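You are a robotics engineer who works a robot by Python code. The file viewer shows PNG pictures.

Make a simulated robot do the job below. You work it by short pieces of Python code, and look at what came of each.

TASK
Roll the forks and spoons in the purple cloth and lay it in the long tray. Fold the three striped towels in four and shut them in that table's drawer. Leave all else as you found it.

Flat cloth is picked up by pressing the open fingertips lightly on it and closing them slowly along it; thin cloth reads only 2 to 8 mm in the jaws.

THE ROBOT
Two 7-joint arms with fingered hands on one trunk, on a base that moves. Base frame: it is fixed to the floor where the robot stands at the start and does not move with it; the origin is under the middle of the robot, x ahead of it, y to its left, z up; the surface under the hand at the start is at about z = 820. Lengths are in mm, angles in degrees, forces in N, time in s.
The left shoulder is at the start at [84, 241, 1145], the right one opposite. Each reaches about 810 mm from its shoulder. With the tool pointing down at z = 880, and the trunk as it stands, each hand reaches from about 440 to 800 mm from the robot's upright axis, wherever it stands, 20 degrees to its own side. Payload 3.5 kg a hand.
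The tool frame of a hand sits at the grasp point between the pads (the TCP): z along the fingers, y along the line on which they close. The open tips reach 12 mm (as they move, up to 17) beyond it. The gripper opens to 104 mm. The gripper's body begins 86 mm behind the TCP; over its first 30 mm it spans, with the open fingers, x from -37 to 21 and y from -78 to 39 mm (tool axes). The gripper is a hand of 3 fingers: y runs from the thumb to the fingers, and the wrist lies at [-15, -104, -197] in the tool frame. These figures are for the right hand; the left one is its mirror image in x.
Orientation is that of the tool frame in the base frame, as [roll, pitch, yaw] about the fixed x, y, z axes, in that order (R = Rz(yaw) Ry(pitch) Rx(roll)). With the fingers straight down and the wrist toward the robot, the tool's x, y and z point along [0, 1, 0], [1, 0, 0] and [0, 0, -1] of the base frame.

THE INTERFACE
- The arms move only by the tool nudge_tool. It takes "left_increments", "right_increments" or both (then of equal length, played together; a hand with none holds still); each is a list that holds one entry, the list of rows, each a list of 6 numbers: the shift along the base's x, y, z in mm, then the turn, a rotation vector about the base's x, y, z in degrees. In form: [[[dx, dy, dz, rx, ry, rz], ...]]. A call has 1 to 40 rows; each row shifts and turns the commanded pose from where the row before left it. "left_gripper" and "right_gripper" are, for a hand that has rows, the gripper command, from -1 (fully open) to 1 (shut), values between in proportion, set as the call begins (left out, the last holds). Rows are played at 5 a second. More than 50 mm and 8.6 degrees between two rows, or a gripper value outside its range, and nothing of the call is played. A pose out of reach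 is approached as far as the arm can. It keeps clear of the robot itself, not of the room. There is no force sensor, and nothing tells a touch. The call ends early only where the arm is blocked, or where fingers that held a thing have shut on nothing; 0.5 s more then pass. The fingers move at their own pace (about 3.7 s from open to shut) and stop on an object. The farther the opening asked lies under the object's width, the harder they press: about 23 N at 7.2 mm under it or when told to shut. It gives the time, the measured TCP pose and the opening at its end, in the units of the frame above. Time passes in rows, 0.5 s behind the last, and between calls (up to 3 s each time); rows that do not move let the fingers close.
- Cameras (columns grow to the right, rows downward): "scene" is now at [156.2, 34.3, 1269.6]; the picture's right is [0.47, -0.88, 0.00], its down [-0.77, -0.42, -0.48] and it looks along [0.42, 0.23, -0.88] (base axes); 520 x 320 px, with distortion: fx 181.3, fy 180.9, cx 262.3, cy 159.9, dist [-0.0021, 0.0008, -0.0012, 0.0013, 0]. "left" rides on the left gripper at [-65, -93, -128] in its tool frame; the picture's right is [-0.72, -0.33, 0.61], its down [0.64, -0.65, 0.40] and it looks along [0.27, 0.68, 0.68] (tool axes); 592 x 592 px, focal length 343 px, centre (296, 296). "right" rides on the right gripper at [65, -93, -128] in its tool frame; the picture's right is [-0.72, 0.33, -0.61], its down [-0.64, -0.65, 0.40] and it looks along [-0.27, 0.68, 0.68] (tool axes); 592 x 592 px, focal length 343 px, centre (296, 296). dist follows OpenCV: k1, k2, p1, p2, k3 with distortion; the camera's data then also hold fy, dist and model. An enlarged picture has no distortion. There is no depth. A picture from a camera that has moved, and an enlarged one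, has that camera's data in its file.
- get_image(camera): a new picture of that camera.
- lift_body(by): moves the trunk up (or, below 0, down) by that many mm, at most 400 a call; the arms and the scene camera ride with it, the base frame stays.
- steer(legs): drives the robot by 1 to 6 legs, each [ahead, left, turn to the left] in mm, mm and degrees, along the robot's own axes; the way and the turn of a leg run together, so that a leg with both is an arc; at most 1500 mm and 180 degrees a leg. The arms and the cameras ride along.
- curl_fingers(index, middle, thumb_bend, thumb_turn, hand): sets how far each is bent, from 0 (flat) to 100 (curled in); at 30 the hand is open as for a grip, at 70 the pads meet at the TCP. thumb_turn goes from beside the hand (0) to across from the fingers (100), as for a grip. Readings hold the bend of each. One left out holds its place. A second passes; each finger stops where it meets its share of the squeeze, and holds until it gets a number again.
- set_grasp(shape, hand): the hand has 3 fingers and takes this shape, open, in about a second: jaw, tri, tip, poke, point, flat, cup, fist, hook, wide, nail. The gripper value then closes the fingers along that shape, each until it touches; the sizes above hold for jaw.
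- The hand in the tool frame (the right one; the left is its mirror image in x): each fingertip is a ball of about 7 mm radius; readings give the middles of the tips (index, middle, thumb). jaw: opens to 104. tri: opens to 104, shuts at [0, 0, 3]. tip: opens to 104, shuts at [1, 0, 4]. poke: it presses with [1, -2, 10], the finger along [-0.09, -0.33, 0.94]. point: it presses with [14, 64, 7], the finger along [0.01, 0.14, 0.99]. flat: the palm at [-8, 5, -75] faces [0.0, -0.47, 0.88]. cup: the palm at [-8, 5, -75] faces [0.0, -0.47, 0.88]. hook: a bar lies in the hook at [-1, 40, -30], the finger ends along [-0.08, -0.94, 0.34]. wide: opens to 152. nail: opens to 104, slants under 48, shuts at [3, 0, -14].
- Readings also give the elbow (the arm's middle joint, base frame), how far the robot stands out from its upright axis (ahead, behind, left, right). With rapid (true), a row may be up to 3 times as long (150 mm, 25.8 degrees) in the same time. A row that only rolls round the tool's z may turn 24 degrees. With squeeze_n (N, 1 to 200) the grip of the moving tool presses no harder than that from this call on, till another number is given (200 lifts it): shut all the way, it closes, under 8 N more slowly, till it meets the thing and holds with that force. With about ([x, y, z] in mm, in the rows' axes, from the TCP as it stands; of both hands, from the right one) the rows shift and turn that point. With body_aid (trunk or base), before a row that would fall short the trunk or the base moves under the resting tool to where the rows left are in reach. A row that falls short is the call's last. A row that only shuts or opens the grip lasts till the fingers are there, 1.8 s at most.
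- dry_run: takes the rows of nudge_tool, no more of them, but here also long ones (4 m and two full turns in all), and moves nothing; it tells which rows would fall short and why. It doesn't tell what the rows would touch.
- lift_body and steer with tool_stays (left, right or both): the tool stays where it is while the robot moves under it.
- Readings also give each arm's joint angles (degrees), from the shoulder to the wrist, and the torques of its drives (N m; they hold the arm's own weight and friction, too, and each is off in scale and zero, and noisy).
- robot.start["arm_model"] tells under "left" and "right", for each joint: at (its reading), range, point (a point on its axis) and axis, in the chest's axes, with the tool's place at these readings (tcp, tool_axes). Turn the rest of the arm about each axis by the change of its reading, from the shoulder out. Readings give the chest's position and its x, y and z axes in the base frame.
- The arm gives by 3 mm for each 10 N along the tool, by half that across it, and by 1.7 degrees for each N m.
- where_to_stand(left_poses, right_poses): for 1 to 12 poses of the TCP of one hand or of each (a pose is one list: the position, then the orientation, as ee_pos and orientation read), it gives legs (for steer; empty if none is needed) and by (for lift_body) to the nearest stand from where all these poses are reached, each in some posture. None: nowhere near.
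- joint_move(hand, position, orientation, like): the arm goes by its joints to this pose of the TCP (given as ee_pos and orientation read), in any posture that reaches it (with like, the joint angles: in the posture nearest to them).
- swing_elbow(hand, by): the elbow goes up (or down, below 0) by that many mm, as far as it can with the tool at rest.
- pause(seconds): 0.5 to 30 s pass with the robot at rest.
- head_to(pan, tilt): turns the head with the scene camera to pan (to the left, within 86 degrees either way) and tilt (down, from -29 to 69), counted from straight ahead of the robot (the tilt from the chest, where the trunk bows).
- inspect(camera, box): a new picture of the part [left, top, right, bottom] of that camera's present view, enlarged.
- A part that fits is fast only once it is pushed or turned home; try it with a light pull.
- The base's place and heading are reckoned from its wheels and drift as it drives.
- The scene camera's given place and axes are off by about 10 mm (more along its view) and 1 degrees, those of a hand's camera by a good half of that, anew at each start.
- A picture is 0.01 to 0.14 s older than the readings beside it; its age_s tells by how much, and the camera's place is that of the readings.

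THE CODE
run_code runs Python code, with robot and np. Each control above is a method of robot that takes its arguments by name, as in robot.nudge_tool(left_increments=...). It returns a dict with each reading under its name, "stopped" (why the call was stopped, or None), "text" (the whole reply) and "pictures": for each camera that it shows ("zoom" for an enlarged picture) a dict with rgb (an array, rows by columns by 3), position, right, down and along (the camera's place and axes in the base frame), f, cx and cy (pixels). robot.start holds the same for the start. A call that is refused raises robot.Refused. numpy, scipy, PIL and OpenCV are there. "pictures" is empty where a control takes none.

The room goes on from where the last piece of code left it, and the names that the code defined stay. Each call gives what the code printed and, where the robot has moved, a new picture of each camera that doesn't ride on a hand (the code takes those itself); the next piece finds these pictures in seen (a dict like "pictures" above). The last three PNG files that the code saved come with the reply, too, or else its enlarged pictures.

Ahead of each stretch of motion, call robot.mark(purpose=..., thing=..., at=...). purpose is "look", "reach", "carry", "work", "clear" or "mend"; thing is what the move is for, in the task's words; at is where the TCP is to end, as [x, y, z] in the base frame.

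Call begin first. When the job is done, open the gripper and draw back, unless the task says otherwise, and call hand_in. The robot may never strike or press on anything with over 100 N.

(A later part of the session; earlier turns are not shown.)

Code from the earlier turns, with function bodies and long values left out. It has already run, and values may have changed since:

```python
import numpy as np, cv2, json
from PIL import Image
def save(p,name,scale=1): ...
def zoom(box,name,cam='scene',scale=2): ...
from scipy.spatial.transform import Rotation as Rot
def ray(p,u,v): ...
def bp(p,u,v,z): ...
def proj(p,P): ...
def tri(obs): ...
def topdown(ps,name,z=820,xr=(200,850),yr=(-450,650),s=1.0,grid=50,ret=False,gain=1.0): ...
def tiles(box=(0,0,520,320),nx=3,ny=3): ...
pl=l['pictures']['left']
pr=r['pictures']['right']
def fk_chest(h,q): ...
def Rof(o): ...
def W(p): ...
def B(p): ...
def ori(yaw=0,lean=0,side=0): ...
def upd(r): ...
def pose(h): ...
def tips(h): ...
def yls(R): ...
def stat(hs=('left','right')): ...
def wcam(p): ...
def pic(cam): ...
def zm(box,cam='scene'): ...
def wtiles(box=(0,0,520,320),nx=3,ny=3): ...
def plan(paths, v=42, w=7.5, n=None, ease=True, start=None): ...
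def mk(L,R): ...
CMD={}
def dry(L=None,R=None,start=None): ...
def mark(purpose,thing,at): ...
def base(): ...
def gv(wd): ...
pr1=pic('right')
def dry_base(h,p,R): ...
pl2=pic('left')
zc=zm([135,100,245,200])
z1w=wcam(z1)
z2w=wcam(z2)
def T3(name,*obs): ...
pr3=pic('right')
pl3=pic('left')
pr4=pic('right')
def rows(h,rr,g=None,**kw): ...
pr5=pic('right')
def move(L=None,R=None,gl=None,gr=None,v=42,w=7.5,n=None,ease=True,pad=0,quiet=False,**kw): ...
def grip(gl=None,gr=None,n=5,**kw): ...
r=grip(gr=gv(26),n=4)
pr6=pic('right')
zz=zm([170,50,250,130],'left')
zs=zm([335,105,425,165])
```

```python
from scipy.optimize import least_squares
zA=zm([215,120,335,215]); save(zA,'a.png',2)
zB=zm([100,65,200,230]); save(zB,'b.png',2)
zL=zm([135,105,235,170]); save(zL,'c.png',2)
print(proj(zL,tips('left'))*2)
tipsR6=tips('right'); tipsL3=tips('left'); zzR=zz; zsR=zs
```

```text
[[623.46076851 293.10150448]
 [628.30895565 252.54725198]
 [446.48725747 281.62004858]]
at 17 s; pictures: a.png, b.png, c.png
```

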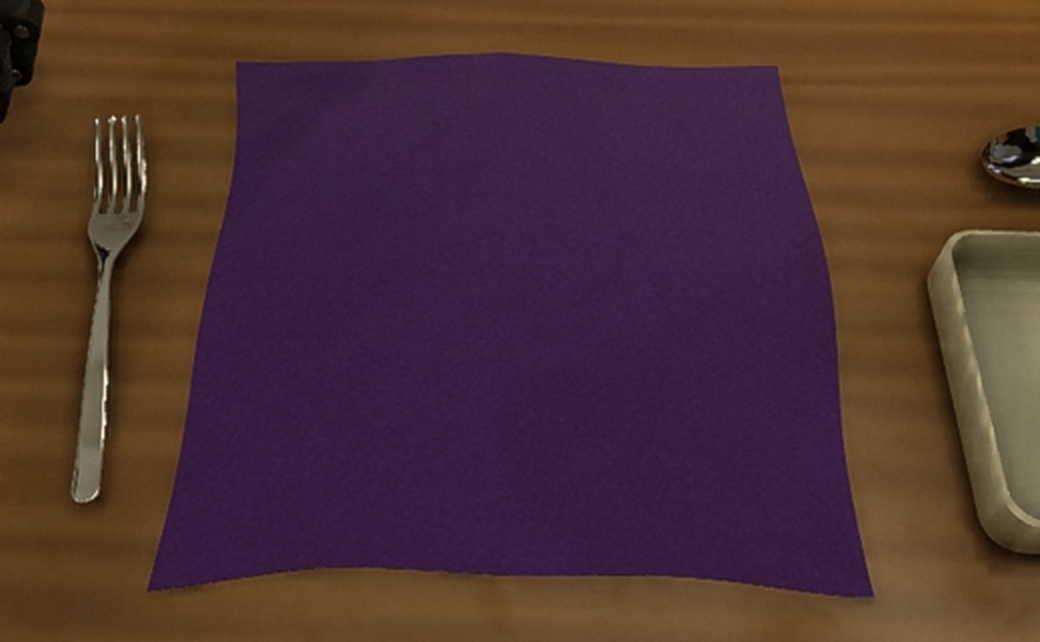

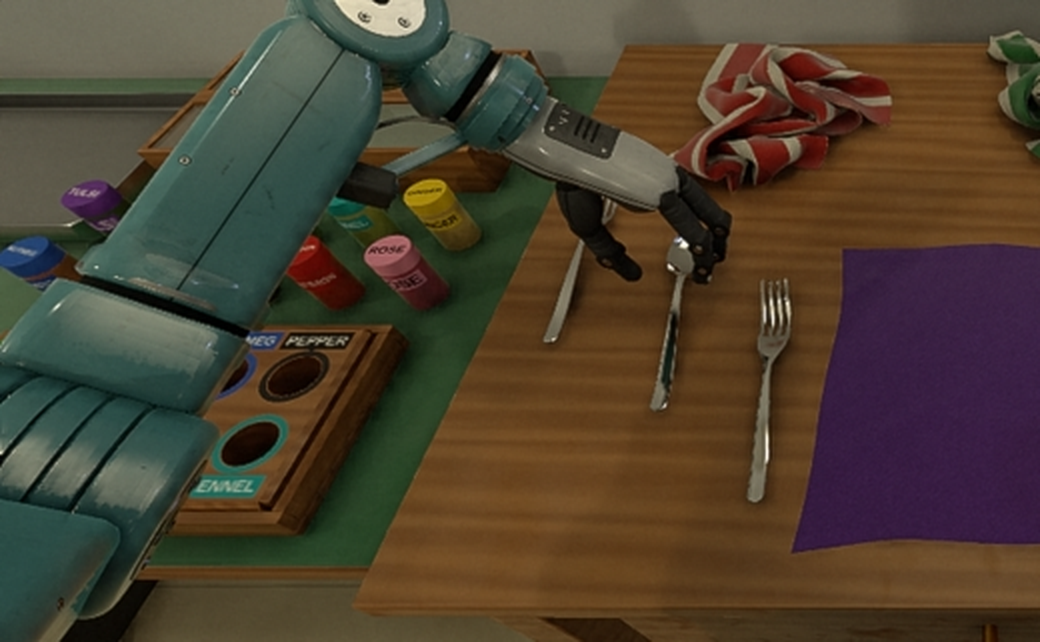

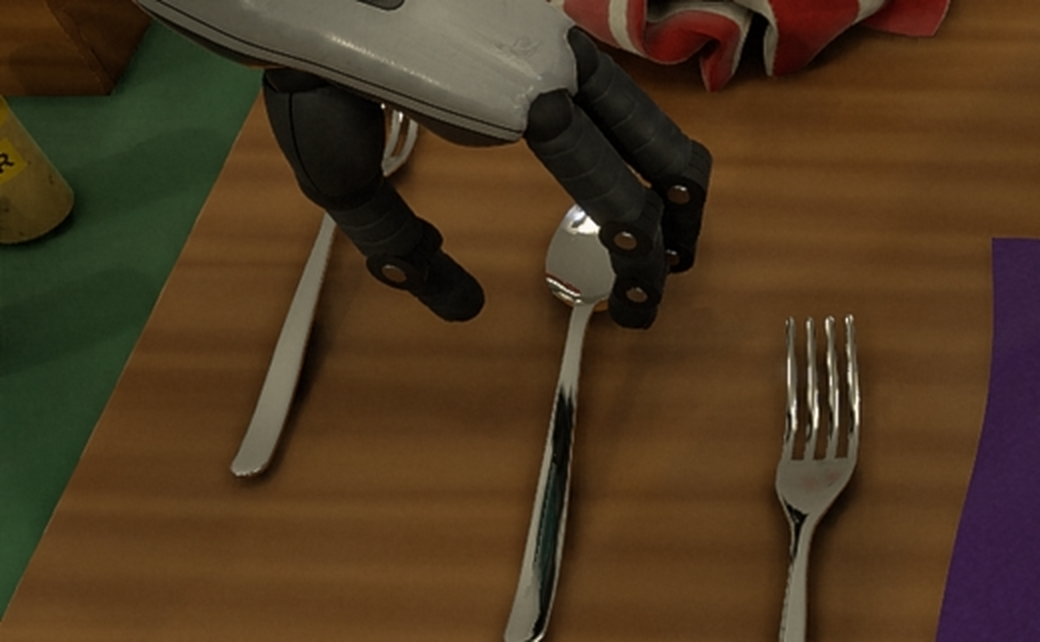

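```python
plw=wcam(pl); prw=wcam(pr)
# (camera, picture, base pose index, u, v, scale)
OB={
'cFL':[('s',z1w,0,694,266,2),('l',plw,0,359,343,1),('s',zc,1,796,187,2),('l',pl2,1,772,109,1.5),('s',zA,1,237,62,2)],
'cFR':[('s',z2w,0,90,254,2),('r',prw,0,202,162,1),('r',pr1,0,168,346,1.5),('r',pr3,1,76,184,1.5),('r',pr4,1,68,100,1.5),('r',pr5,1,51,231,1.5),('l',pl3,1,306,260,1.5),('s',zA,1,777,66,2)],
'cNL':[('l',pl3,1,820,73,1.5),('s',z1w,0,499,628,2),('s',zA,1,147,591,2)],
'cNR':[('l',pl3,1,541,5,1.5),('s',zA,1,875,597,2)],
'orange':[('s',zsR,1,826,350,2),('r',pr3,1,635,706,1.5),('r',pr4,1,694,698,1.5),('r',pr5,1,590,703,1.5),('r',pr6,1,646,669,1.5),('l',zzR,1,330,458,1.5)],
'green':[('r',pr1,0,424,253,1.5),('r',pr3,1,455,125,1.5),('r',pr4,1,477,78,1.5),('r',pr5,1,426,144,1.5),('r',pr6,1,444,55,1.5)],
'tFL':[('l',pl2,1,341,254,1.5),('s',zB,1,626,44,2)],
'fLend':[('s',zc,1,312,340,2),('l',pl2,1,546,484,1.5),('s',z1w,0,316,307,2)],
'fLneck':[('s',zc,1,369,168,2),('l',pl2,1,468,369,1.5),('s',z1w,0,393,184,2)],
'sLend':[('s',zc,1,492,452,2),('l',pl2,1,813,435,1.5),('s',z1w,0,409,418,2),('l',pl3,1,780,428,1.5)],
'sLneck':[('s',zc,1,528,234,2),('l',pl2,1,626,291,1.5),('s',z1w,0,481,261,2)],
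'f2end':[('s',zc,1,652,603,2),('s',z1w,0,480,556,2),('l',pl3,1,794,159,1.5)],
'f2neck':[('s',zc,1,672,378,2),('s',z1w,0,546,394,2),('l',pl3,1,548,362,1.5)],
'f2tine':[('s',zc,1,663,238,2),('l',pl2,1,742,194,1.5),('s',z1w,0,572,286,2),('l',plw,0,338,445,1)],
'sRneck':[('s',zsR,1,336,386,2),('r',pr6,1,311,479,1.5),('l',zzR,1,482,540,1.5)],
'sRend':[('s',zsR,1,703,370,2),('l',zzR,1,378,487,1.5)],
'Ri':[('r',pr6,1,452,485,1.5),('l',zzR,1,345,618,1.5),('s',zsR,1,438,320,2)],
'Rm':[('r',pr6,1,485,515,1.5),('l',zzR,1,335,570,1.5),('s',zsR,1,493,323,2)],
'Rt':[('r',pr6,1,414,603,1.5),('l',zzR,1,503,400,1.5),('s',zsR,1,493,420,2)],
'Li':[('l',pl3,1,445,493,1.5),('s',zL,1,633,305,2)],
'Lm':[('l',pl3,1,412,521,1.5)],
'Lt':[('l',pl3,1,497,645,1.5),('s',zL,1,461,298,2)],
}
FIX={'Ri':tipsR6[0],'Rm':tipsR6[1],'Rt':tipsR6[2],'Li':tipsL3[0],'Lm':tipsL3[1],'Lt':tipsL3[2]}
ZF={'cFL':822.5,'cFR':822.5,'cNL':822.5,'cNR':822.5,'tFL':821}
names=list(OB)
def adj(p,c,od=None):
    q=dict(p); M=np.stack([p['right'],p['down'],p['along']],1)
    pos=np.array(p['position'])+M@c[3:6]; M=M@Rot.from_rotvec(np.radians(c[:3])).as_matrix()
    if od is not None:
        Rz=Rot.from_euler('z',od[2],degrees=True).as_matrix(); pos=Rz@pos+[od[0],od[1],0]; M=Rz@M
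    q.update(position=pos,right=M[:,0],down=M[:,1],along=M[:,2]); return q
X0=[]
for nm in names:
    X0.append(FIX[nm] if nm in FIX else tri([(p,u/k,v/k) for _,p,_,u,v,k in OB[nm]])[0])
def res(x,show=False):
    C={'s':x[0:6],'l':x[6:12],'r':x[12:18]}; od=x[18:21]; X=x[21:].reshape(-1,3); out=[]
    for nm,P in zip(names,X):
        e=[]
        for c,p,bi,u,v,k in OB[nm]:
            o,d=ray(adj(p,C[c],od if bi==0 else None),u/k,v/k); w=P-o; e3=w-d*(w@d); out+=list(e3/(0.5+np.linalg.norm(w)/900)); e.append(round(np.linalg.norm(e3),1))
        if nm in FIX: out+=list((P-FIX[nm])/1.0)
        if nm in ZF: out.append((P[2]-ZF[nm])/0.7)
        if show: print(nm,np.round(P,1),e)
    out+=list(C['s']/[.7,.7,.7,7,7,9])+list(C['l']/[.5,.5,.5,4,4,5])+list(C['r']/[.5,.5,.5,4,4,5])+list(od/[3,3,.3])
    return np.array(out)
sol=least_squares(res,np.r_[np.zeros(21),np.array(X0).ravel()],loss='soft_l1')
res(sol.x,True); print(np.round(sol.x[:21],2))
CAL={'scene':sol.x[0:6],'left':sol.x[6:12],'right':sol.x[12:18]}
```

```text
cFL [578.7 231.5 822.7] [np.float64(0.7), np.float64(0.2), np.float64(0.3), np.float64(0.7), np.float64(0.2)]
cFR [572.3 -48.6 822. ] [np.float64(0.3), np.float64(0.5), np.float64(0.5), np.float64(0.5), np.float64(0.2), np.float64(0.5), np.float64(1.1), np.float64(0.5)]
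cNL [295.6 243.  821.8] [np.float64(0.7), np.float64(0.6), np.float64(0.4)]
cNR [289.9 -38.7 822.2] [np.float64(0.9), np.float64(0.3)]
orange [ 529.7 -362.   822.4] [np.float64(0.6), np.float64(0.7), np.float64(0.7), np.float64(0.3), np.float64(0.1), np.float64(0.6)]
green [ 839.6 -125.2  829.5] [np.float64(0.6), np.float64(0.4), np.float64(0.5), np.float64(0.8), np.float64(0.1)]
tFL [921.8 518.1 821.1] [np.float64(0.3), np.float64(0.4)]
fLend [479.3 467.8 818.8] [np.float64(0.4), np.float64(0.2), np.float64(0.5)]
fLneck [590.3 466.1 829.8] [np.float64(0.7), np.float64(0.3), np.float64(1.2)]
sLend [409.9 360.2 821.3] [np.float64(0.7), np.float64(0.2), np.float64(1.0), np.float64(0.5)]
sLneck [531.4 363.2 839. ] [np.float64(0.2), np.float64(0.4), np.float64(0.7)]
f2end [332.6 272.8 822.7] [np.float64(0.4), np.float64(0.7), np.float64(0.5)]
f2neck [446.8 278.9 830.2] [np.float64(0.9), np.float64(2.1), np.float64(6.6)]
f2tine [524.2 292.1 842. ] [np.float64(0.5), np.float64(0.3), np.float64(1.3), np.float64(0.4)]
sRneck [ 504.2 -192.   837.7] [np.float64(0.6), np.float64(0.2), np.float64(0.4)]
sRend [ 522.7 -319.8  823.2] [np.float64(0.5), np.float64(0.6)]
Ri [ 533.  -234.3  835.7] [np.float64(1.4), np.float64(1.2), np.float64(0.3)]
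Rm [ 531.7 -250.6  836.2] [np.float64(0.7), np.float64(1.8), np.float64(0.7)]
Rt [ 490.8 -235.8  836.6] [np.float64(0.7), np.float64(1.1), np.float64(0.8)]
Li [506.9 332.  867. ] [np.float64(0.3), np.float64(0.7)]
Lm [523.5 333.  867.1] [np.float64(0.5)]
Lt [510.2 387.8 867.2] [np.float64(0.3), np.float64(1.0)]
[-0.12 -0.05  0.42 -3.02 -4.75 -1.84  0.61 -0.29 -0.   -1.58 -1.83  6.71
 -0.28 -0.24  0.49 -2.33  1.9   6.54 -0.9   1.32 -0.11]
at 17 s; pictures: none, as the robot has not moved
```

```python
def pic(cam): return adj(wcam(robot.get_image(camera=cam)['pictures'][cam]),CAL[cam])
def zm(box,cam='scene'): return adj(wcam(robot.inspect(camera=cam,box=[int(b) for b in box])['pictures']['zoom']),CAL[cam])
def wtiles(box=(0,0,520,320),nx=3,ny=3): return [adj(wcam(t),CAL['scene']) for t in tiles(box,nx,ny)]
ZT=821
mark('reach','spoon',[506.5,-207,839.5])
r=move(R=([506.5,-207,839.5],ori(8)),v=14)
r=grip(gr=1,n=5,squeeze_n=15); stat(['right']); print(r['right_fingertips'],r['right_bend'])
mark('carry','spoon',[467,92,850])
r=move(R=([506.5,-205,875],None),v=12); print(r['right_fingertips'],r['right_bend'])
pr7=pic('right'); save(pr7,'a.png',1.5)
zz=zm([140,20,260,140],'left'); save(zz,'b.png',1.5)
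```

```text
t 18.8 stopped None
right [ 506.3 -207.9  839.3] [ 7.6 -0.1 -0.1] w 26.7 q [88.4, 66.0, -95.2, 102.5, -123.5, 45.2, -137.1] elbow [ 175. -377. 1111.] tau [9.98, 2.67, 7.15, 0.71, -0.18, -0.8, -0.03]
t 21.2 stopped None
right [ 506.4 -208.   839.2] [ 7.6 -0.1 -0.1] w 2.3 q [88.4, 66.0, -95.2, 102.5, -123.6, 45.2, -137.1] elbow [ 175. -377. 1111.] tau [10.22, 2.08, 7.04, 0.76, -0.25, -0.72, 0.02]
[[5.0, 7.6, 3.8], [-10.8, 6.2, 4.3], [-0.5, -9.2, 2.8]] [70.0, 70.0, 68.0, 100.0]
t 22.7 stopped None
right [ 506.7 -206.2  875.1] [ 7.6 -0.1 -0.1] w 2.3 q [92.0, 67.2, -93.1, 104.8, -119.4, 49.9, -139.4] elbow [ 172. -381. 1122.] tau [10.48, 2.18, 7.45, 0.42, -0.19, -0.75, -0.01]
[[5.7, 6.7, 4.1], [-10.8, 6.2, 4.3], [-0.5, -9.2, 2.8]] [70.0, 70.0, 68.0, 100.0]
at 23 s; pictures: scene, a.png, b.png
```

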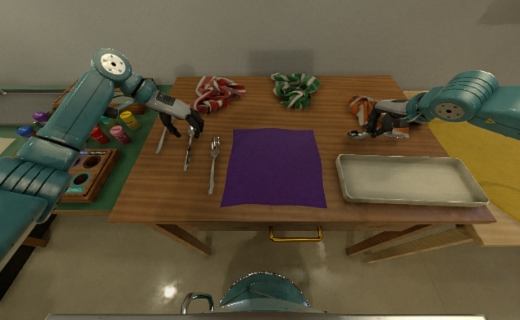

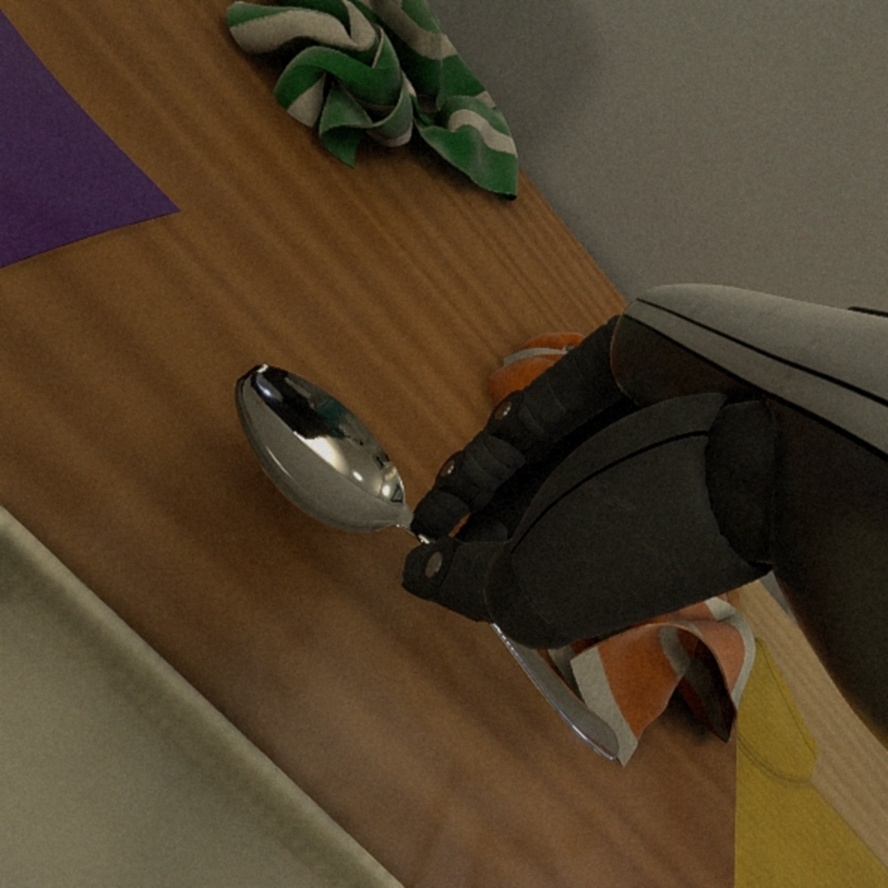

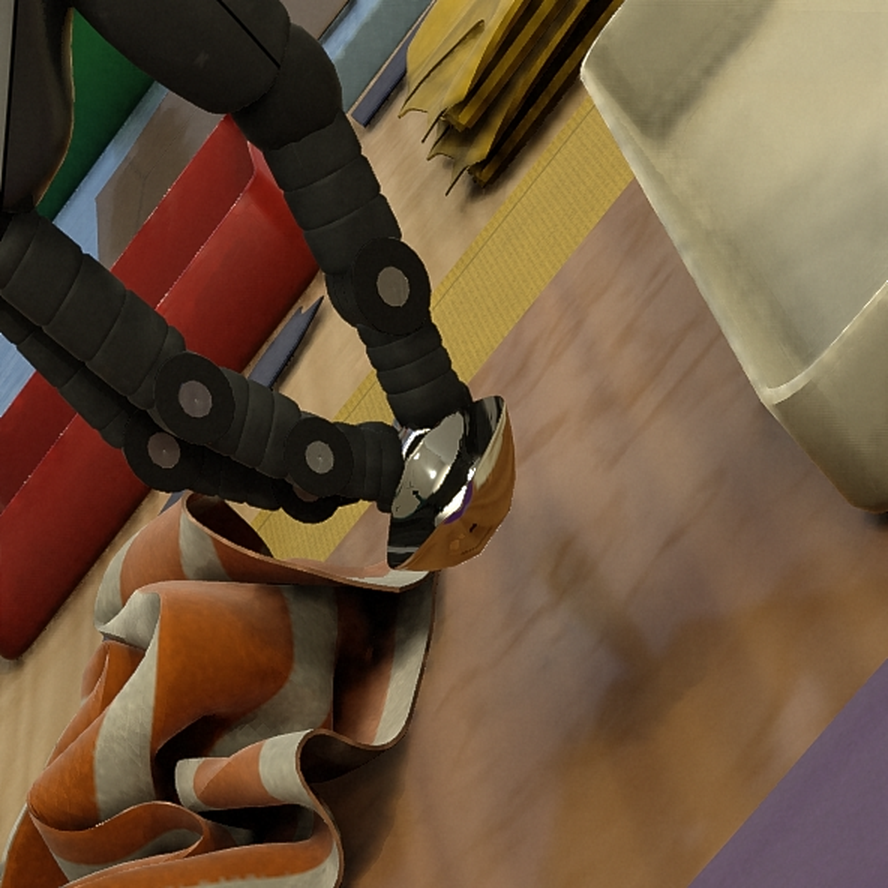

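```python
a_=bp(pr7,252/1.5,370/1.5,870); b_=bp(pr7,618/1.5,757/1.5,859); print(a_,b_,np.degrees(np.arctan2(-(a_-b_)[0],(a_-b_)[1])))
mark('carry','spoon',[472,107,842])
r=move(R=[([495,-100,885],ori(5)),([474,80,872],ori(1)),([472,107,850],ori(0)),([472,107,841.5],None)],
       L=[([511,361,866],None),([510.5,362.7,855],ori(-88.6)),([510.5,362.7,845],None),([510.5,362.7,839.3],None)],gl=gv(28),v=35)
pl4=pic('left'); save(pl4,'a.png',1.5)
zs=zm([215,105,335,185]); save(zs,'b.png',2)
```

```text
[ 504.2205861  -128.74620359  870.        ] [ 505.34877379 -314.85407568  859.        ] 0.3473233043671162
t 25.4 stopped None
left [510.8 363.  839.4] [-88.4   0.1  -0.2] w 29.9 q [61.3, 33.5, -36.2, 68.4, 84.3, -89.5, -69.5] elbow [252. 520. 999.] tau [11.99, 4.2, 6.42, 4.66, 0.63, 0.01, 0.02]
right [472.7 106.3 841.2] [ 0.   0.4 -0.1] w 3.2 q [86.7, 18.3, -94.8, 102.7, -142.2, 82.6, -90.2] elbow [ 318. -182. 1073.] tau [12.43, 0.46, 6.94, 1.62, -0.69, -0.38, 0.05]
at 25 s; pictures: scene, a.png, b.png
```

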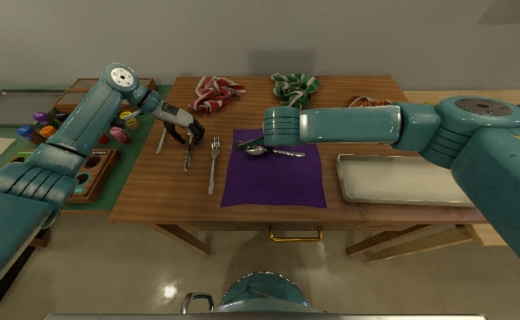

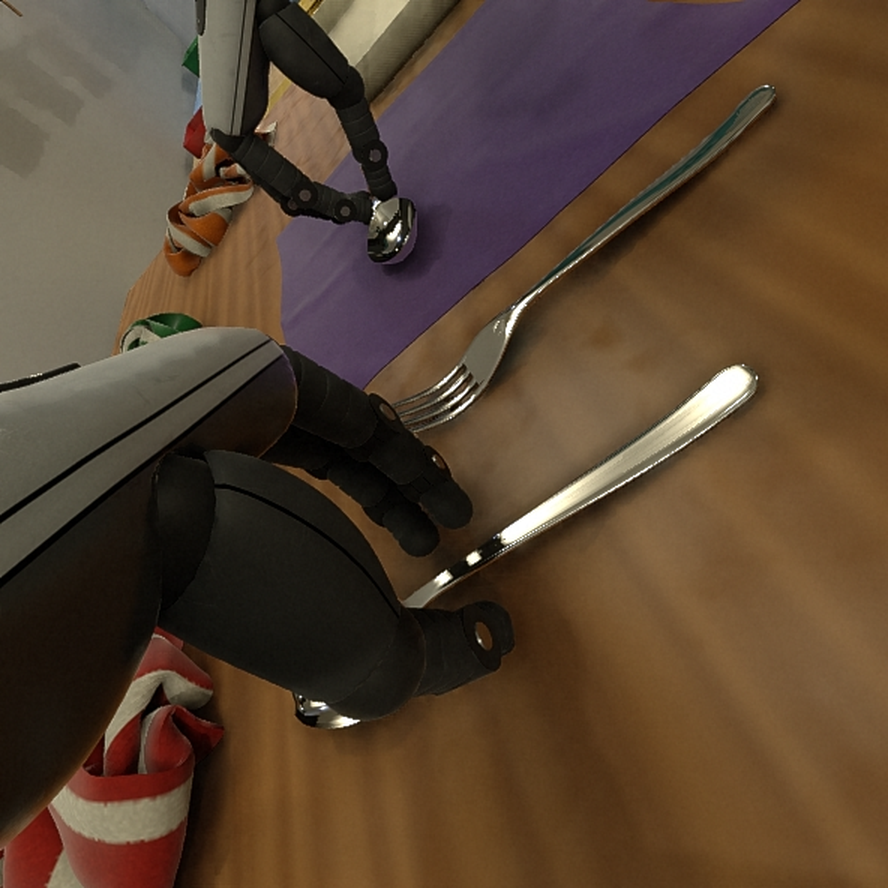

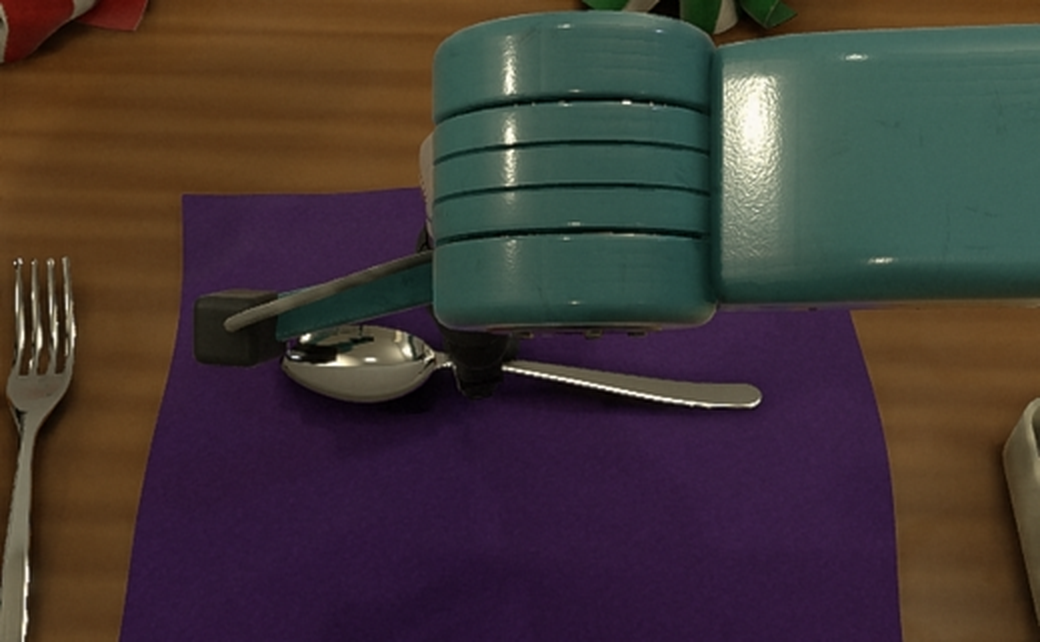

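```python
zcC=adj(zc,CAL['scene'])
mark('clear','spoon',[440,-110,930])
r=grip(gl=1,gr=gv(28),n=5,squeeze_n=15); stat(); print(r['left_fingertips'])
r=move(R=[([472,107,875],None),([440,-110,925],ori(20))],L=[([510.5,362.7,852],None),([508,355,885],None)],v=38)
print(r['left_fingertips'])
pl5=pic('left'); save(pl5,'a.png',1.5)
pr8=pic('right'); save(pr8,'b.png',1.5)
zs=zm([165,105,335,210]); topdown([zs],'c.png',z=830,xr=(280,620),yr=(-80,480),s=2,gain=1.4)
```

```text
t 27.9 stopped None
left [510.7 362.3 842.9] [-88.4   0.1  -0.1] w 0.0 q [61.5, 33.6, -36.1, 68.7, 84.4, -89.7, -69.3] elbow [ 252.  520. 1000.] tau [9.94, 3.92, 4.15, 2.9, -0.48, 0.09, -0.14]
right [472.1 105.8 841.6] [-0.   0.4  0. ] w 28.1 q [86.6, 18.4, -94.7, 102.8, -142.2, 82.6, -90.2] elbow [ 318. -182. 1073.] tau [12.86, 0.04, 6.73, 1.48, -0.57, -0.26, 0.0]
[[-5.4, 4.5, 3.4], [10.0, 4.8, 3.1], [-0.5, -6.5, 2.8]]
time: 29.2
left_ee_pos: [417.5, 465.2, 870.5]
left_orientation: [180.0, 0.2, 14.4]
left_gripper_width: 0.0
left_shape: jaw
left_bend: [70.0, 72.0, 71.0, 100.0]
left_fingertips: [[-6.0, 3.4, 4.4], [10.2, 1.4, 3.3], [-0.5, -6.5, 2.8]]
left_joint angles: [63.5, 34.2, -35.4, 71.0, 85.1, -92.3, -66.0]
left_joint torques: [12.88, 4.35, 6.91, 4.72, 0.75, -0.04, 0.1]
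left_elbow: [133.0, 567.0, 1009.0]
rig
t 29.2 stopped stopped in row 5 (left hand): the held thing left the tool; the commanded pose is now the measured one
left [510.2 361.1 870.5] [-88.4   0.   -0.2] w 0.0 q [63.5, 34.2, -35.4, 71.0, 85.1, -92.3, -66.0] elbow [ 255.  523. 1009.] tau [12.88, 4.35, 6.91, 4.72, 0.75, -0.04, 0.1]
right [467.   71.2 905.8] [7.4 0.3 0.1] w 28.1 q [93.3, 28.2, -90.3, 112.5, -133.7, 81.1, -100.0] elbow [ 307. -231. 1111.] tau [12.92, 0.01, 6.98, 0.56, -0.48, -0.47, -0.02]
[[-6.0, 3.4, 4.4], [10.2, 1.4, 3.3], [-0.5, -6.5, 2.8]]
at 29 s; pictures: scene, a.png, b.png, c.png
```

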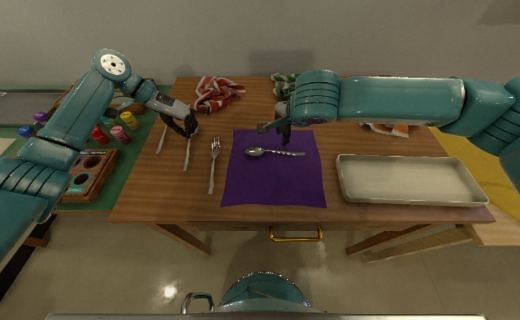

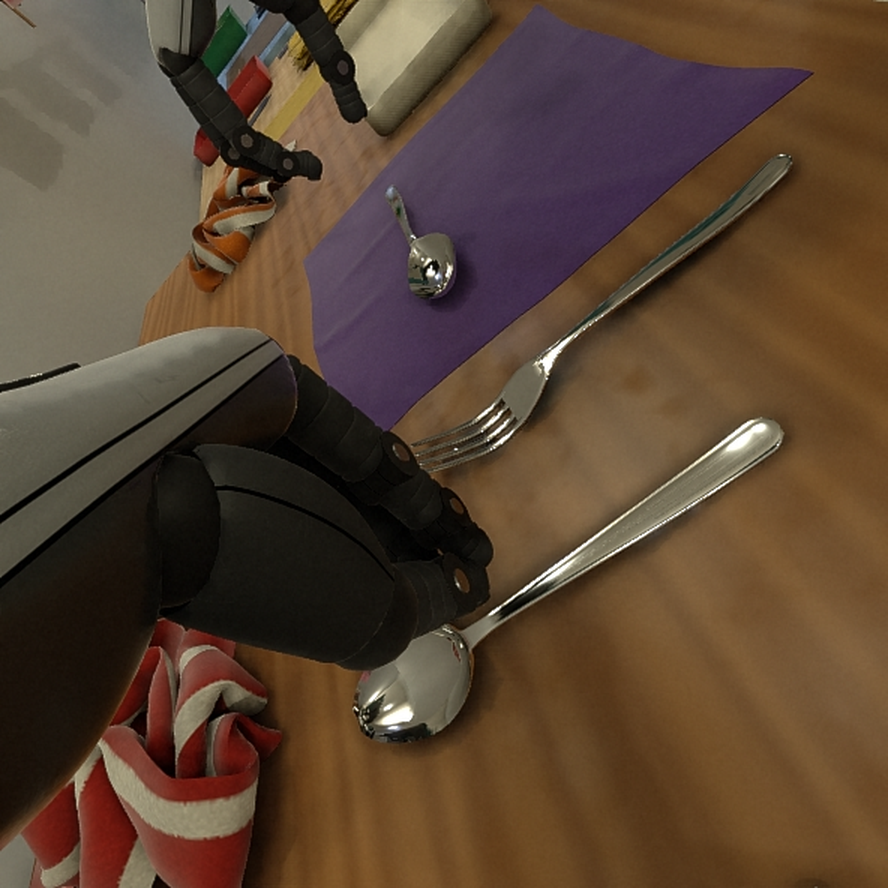

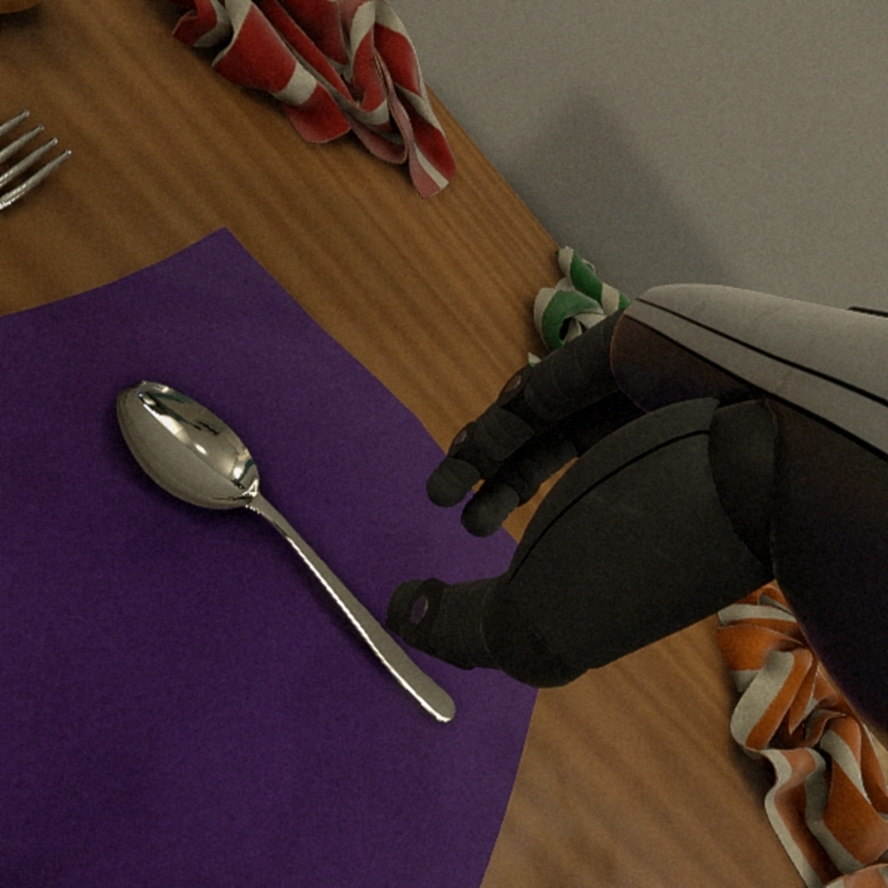

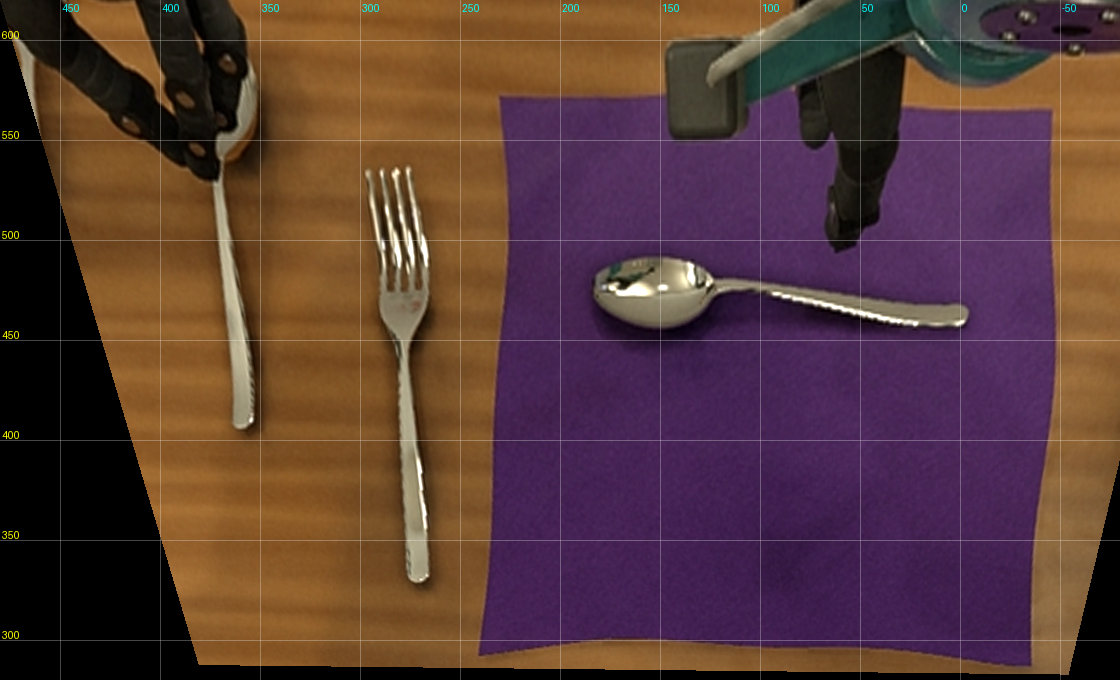

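```python
def cmp_td(ps,z,xr,yr,s,name,grid=10,gain=1.3):
    ims=[]
    for p in ps:
        topdown([p],'tmp.png',z=z,xr=xr,yr=yr,s=s,grid=grid,gain=gain); ims.append(np.array(Image.open('tmp.png')))
    import os; os.remove('tmp.png')
    Image.fromarray(np.concatenate(ims,1)).save(name)
zl=zm([300,170,480,350],'left'); zl2=zm([280,260,540,520],'left'); zs=zm([170,110,240,200])
cmp_td([zl,zs,adj(z1w,CAL['scene'],sol.x[18:21])],832,(380,480),(255,300),8,'a.png')
cmp_td([zl2,zs],834,(450,550),(340,390),8,'b.png')
```

```text
at 29 s; pictures: a.png, b.png
```

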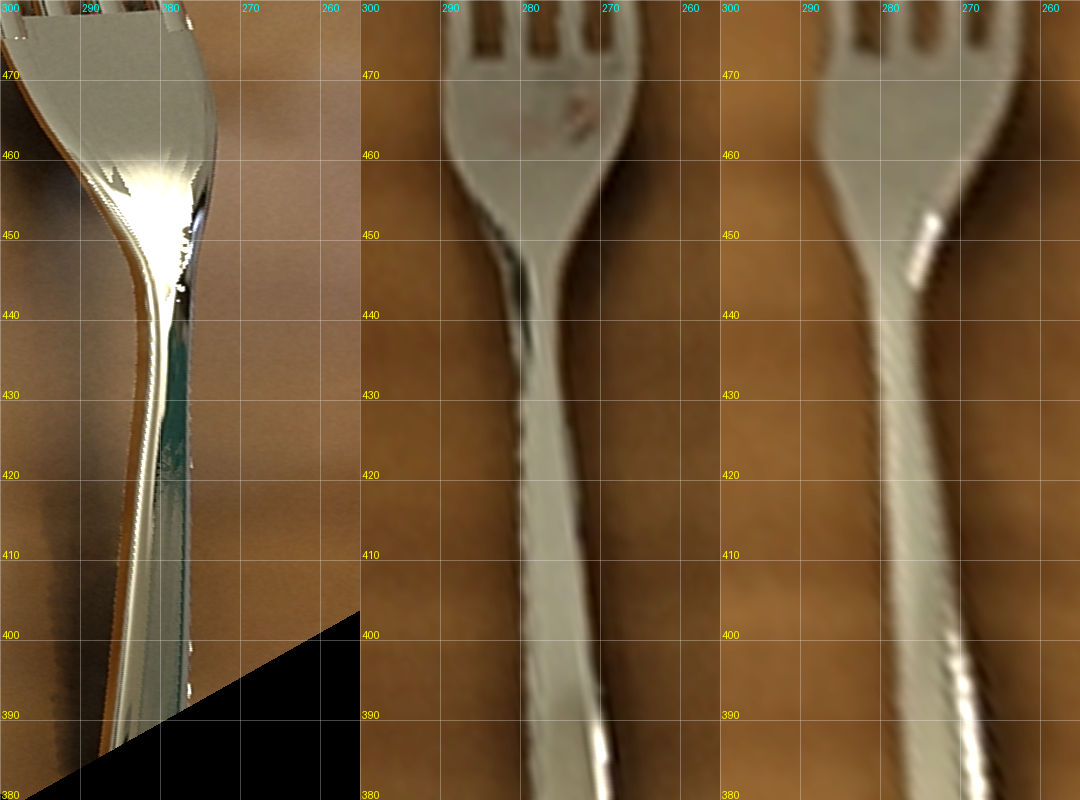

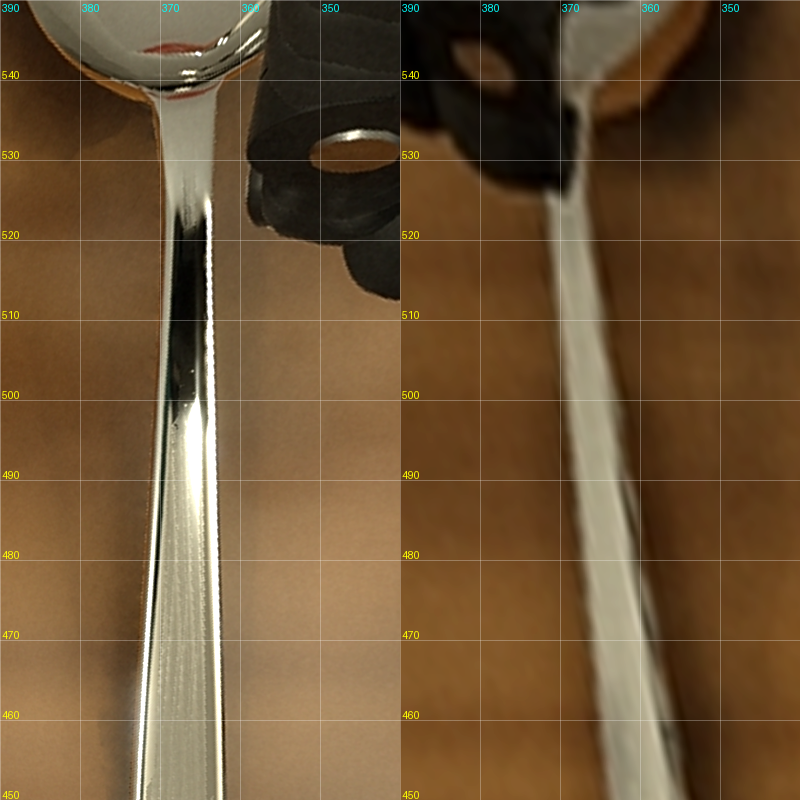

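```python
mark('mend','spoon',[517,366.5,837])
r=move(R=[([455,0,925],ori(14)),([440,-110,925],ori(20)),([440,-110,925],None)],L=[([515,366,866],ori(-88)),([517,366.5,855],None),([517,366.5,837],None)],gl=gv(28),v=30)
print(r['left_fingertips'])
r=grip(gl=1,n=5,squeeze_n=15); stat(['left']); print(r['left_fingertips'],r['left_bend'])
pl5=pic('left'); save(pl5,'a.png',1.5)
```

```text
t 32.0 stopped None
left [516.9 366.7 836.8] [-87.9   0.1  -0.2] w 27.3 q [62.0, 32.8, -35.9, 65.7, 83.7, -89.5, -70.9] elbow [ 255.  516. 1001.] tau [12.52, 3.95, 6.19, 4.78, 0.68, -0.02, 0.05]
right [ 440.3 -108.4  925.3] [19.8  0.2  0.2] w 28.1 q [94.0, 66.8, -87.6, 124.9, -119.1, 60.3, -134.8] elbow [ 174. -379. 1131.] tau [8.73, 0.85, 6.7, 0.75, -0.4, -0.58, 0.06]
[[-5.9, 21.4, 3.4], [10.4, 21.2, 3.9], [-0.9, -21.7, 2.9]]
t 34.4 stopped None
left [516.9 366.7 836.7] [-87.9   0.1  -0.2] w 0.0 q [62.0, 32.8, -35.9, 65.7, 83.7, -89.5, -70.9] elbow [ 255.  516. 1001.] tau [12.6, 3.69, 6.38, 4.79, 0.73, -0.01, 0.05]
[[-6.0, 4.1, 4.0], [10.2, 4.8, 2.8], [1.9, -3.6, 2.7]] [70.0, 71.0, 71.0, 100.0]
at 34 s; pictures: scene, a.png
```

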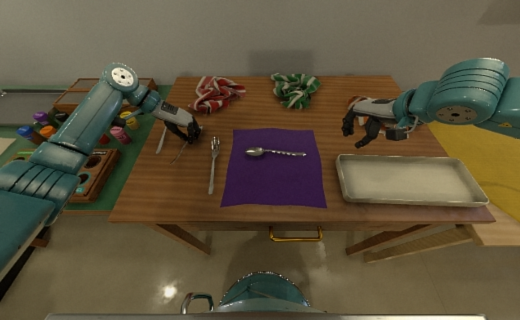

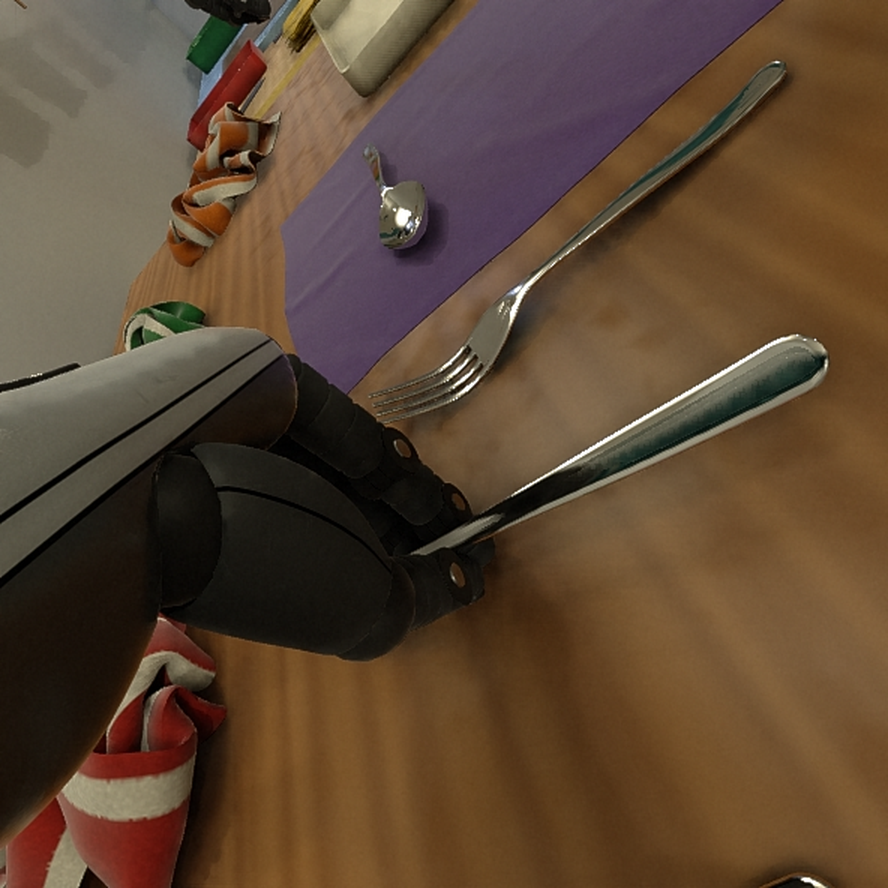

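```python
zs=zm([150,100,240,180]); save(zs,'a.png',2)
pr8=pic('right'); print(proj(pr8,[517,366,837])); 
u,v=proj(pr8,[500,366,845]); zr=zm([max(0,u-70),max(0,v-70),max(0,u-70)+140,max(0,v-70)+140],'right'); save(zr,'b.png',1.5)
```

```text
[ -69.67802036 -156.40384429]
at 34 s; pictures: a.png, b.png
```

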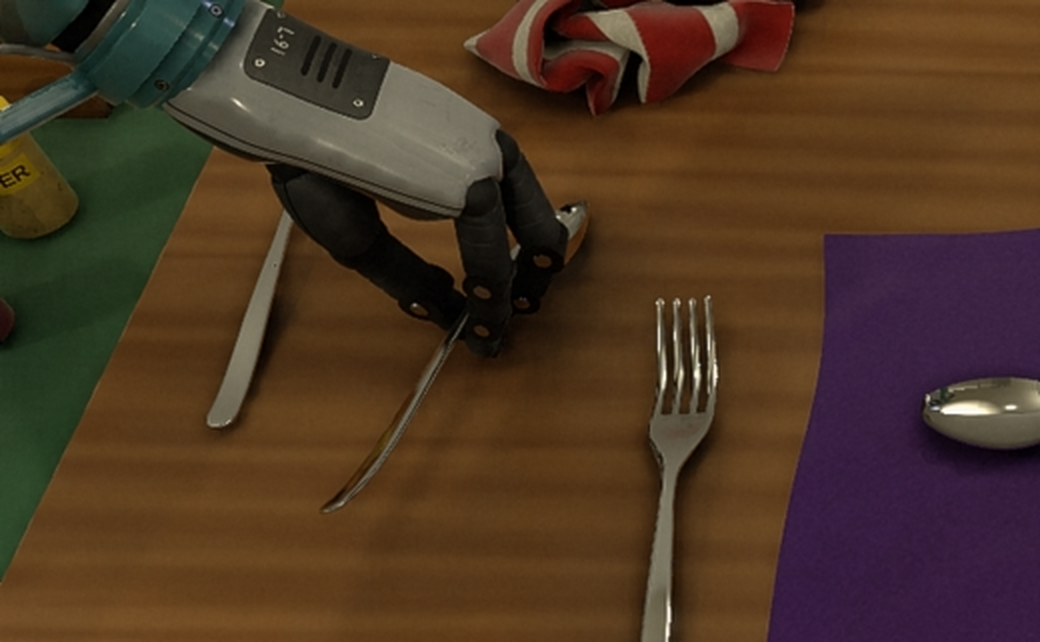

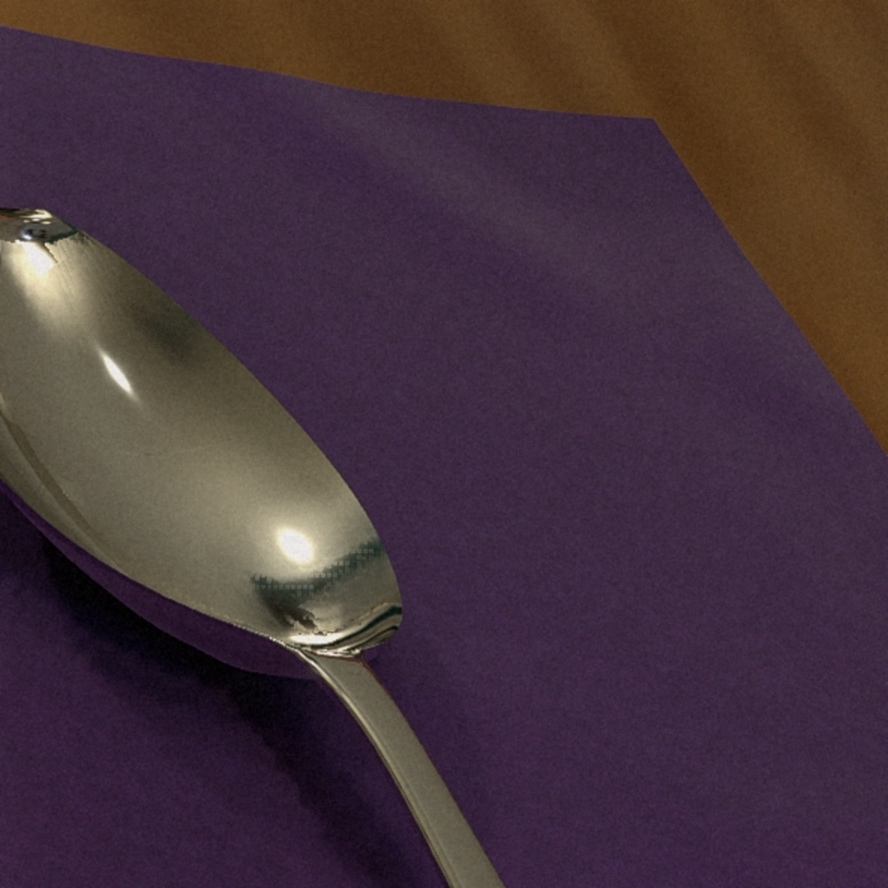

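```python
E=T3('end',(pl5,826,355,1.5),(zs,322,512,2))
o,d=ray(zs,583/2,202/2)
for t in np.arange(640,720,8):
    P=o+d*t; print(np.round(P,1),round(np.linalg.norm(P-E),1))
print(tips('left'))
```

```text
end [413.2 392.4 854.5] [0.1, 0.1]
[562.9 325.2 859. ] 164.2
[568.4 327.6 853.7] 168.2
[573.9 330.  848.4] 172.4
[579.4 332.5 843.1] 177.0
[584.9 334.9 837.8] 181.7
[590.3 337.3 832.6] 186.7
[595.8 339.8 827.3] 191.9
[601.3 342.2 822. ] 197.3
[606.8 344.6 816.7] 202.9
[612.2 347.1 811.4] 208.6
[[511.02682545 362.37271694 832.72813017]
 [527.24561083 362.26905923 833.8727942 ]
 [518.6437203  370.35944935 833.98710518]]
at 34 s; pictures: none, as the robot has not moved
```

```python
mark('mend','spoon',[520,362,830])
r=upd(robot.set_grasp(shape='nail',hand='left')); stat(['left']); print(r['left_fingertips'],r['left_bend'])
pl5=pic('left'); save(pl5,'a.png',1.5)
zs=zm([150,100,240,180]); save(zs,'b.png',2)
```

```text
t 35.2 stopped None
left [516.9 366.7 836.8] [-87.9   0.1  -0.2] w 94.0 q [62.0, 32.8, -35.9, 65.7, 83.7, -89.5, -70.9] elbow [ 255.  516. 1001.] tau [12.65, 3.69, 6.29, 4.78, 0.69, -0.02, 0.05]
[[-0.9, 55.4, 4.6], [9.3, -3.6, -46.2], [-1.3, -54.8, 2.6]] [33.0, 92.0, 32.0, 98.0]
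at 36 s; pictures: scene, a.png, b.png
```

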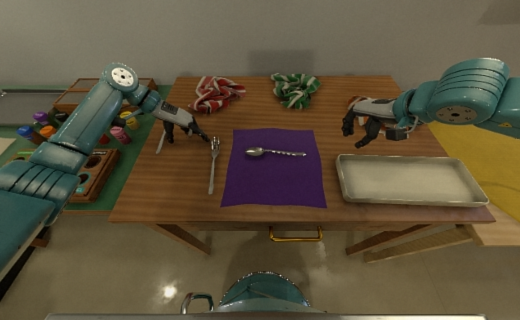

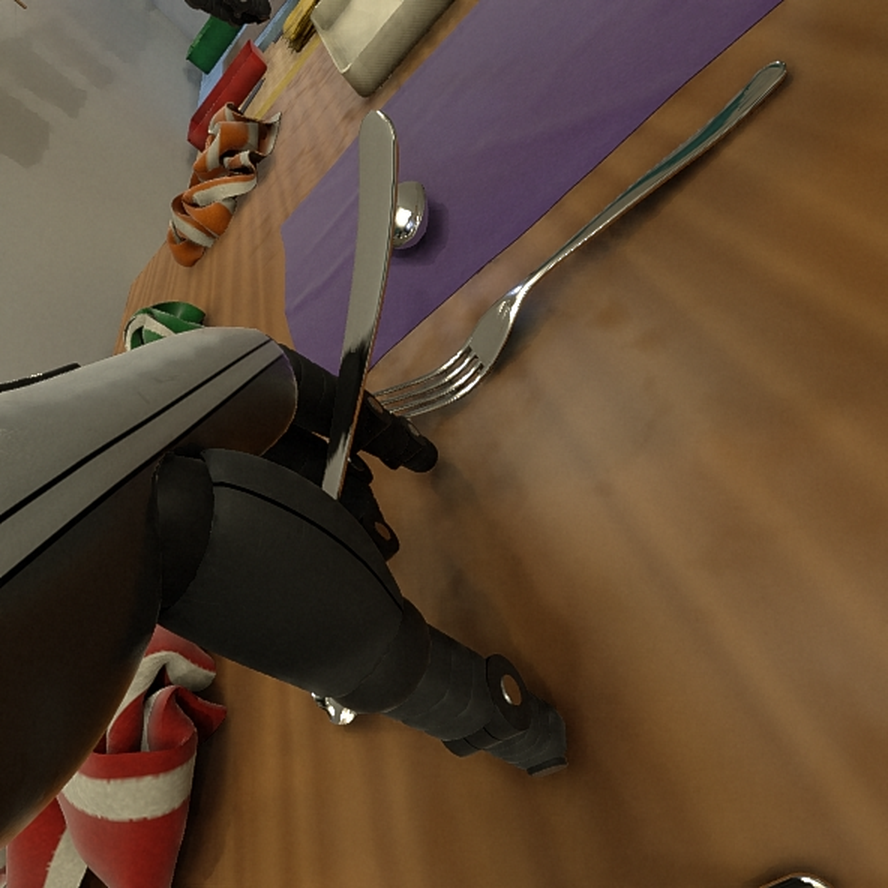

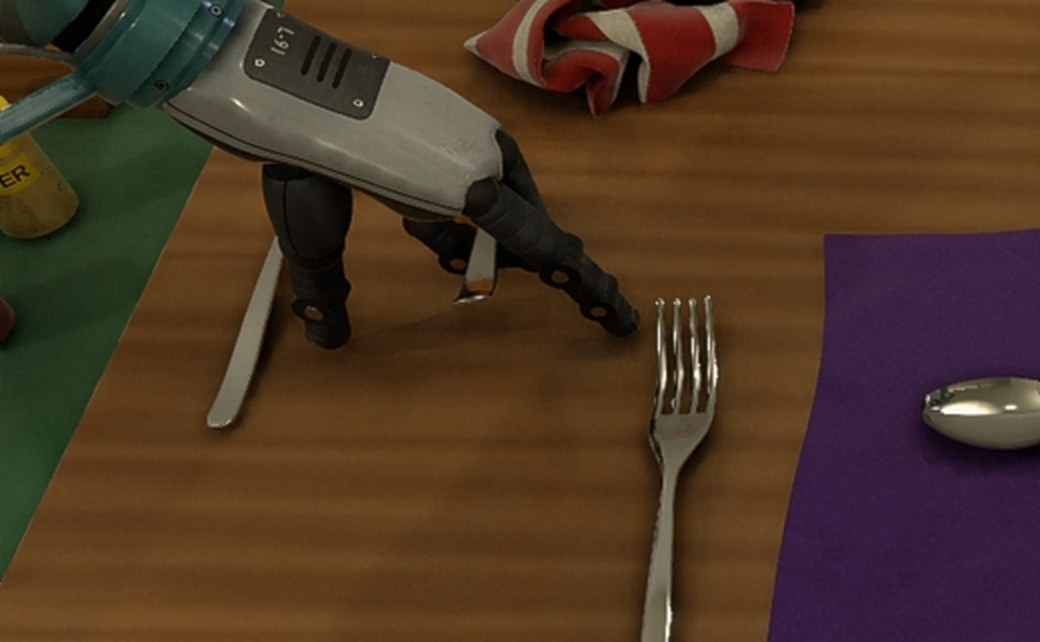

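```python
r=upd(robot.curl_fingers(middle=68,hand='left')); print(r['left_fingertips'],r['left_bend'])
r=upd(robot.curl_fingers(middle=35,hand='left')); stat(['left']); print(r['left_fingertips'],r['left_bend'])
pl5=pic('left'); save(pl5,'a.png',1.5)
zs=zm([150,100,240,180]); save(zs,'b.png',2)
```

```text
[[-0.6, 57.5, 2.6], [8.5, -2.7, -32.3], [0.5, -58.6, 2.5]] [31.0, 85.0, 30.0, 97.0]
t 40.5 stopped None
left [516.9 366.7 836.7] [-87.9   0.1  -0.2] w 103.2 q [62.0, 32.8, -35.9, 65.7, 83.7, -89.5, -70.9] elbow [ 255.  516. 1001.] tau [12.53, 3.73, 6.37, 4.77, 0.71, 0.01, 0.03]
[[-2.1, 59.7, 1.5], [10.2, 11.7, -11.8], [0.5, -58.6, 2.5]] [31.0, 73.0, 30.0, 97.0]
at 41 s; pictures: scene, a.png, b.png
```

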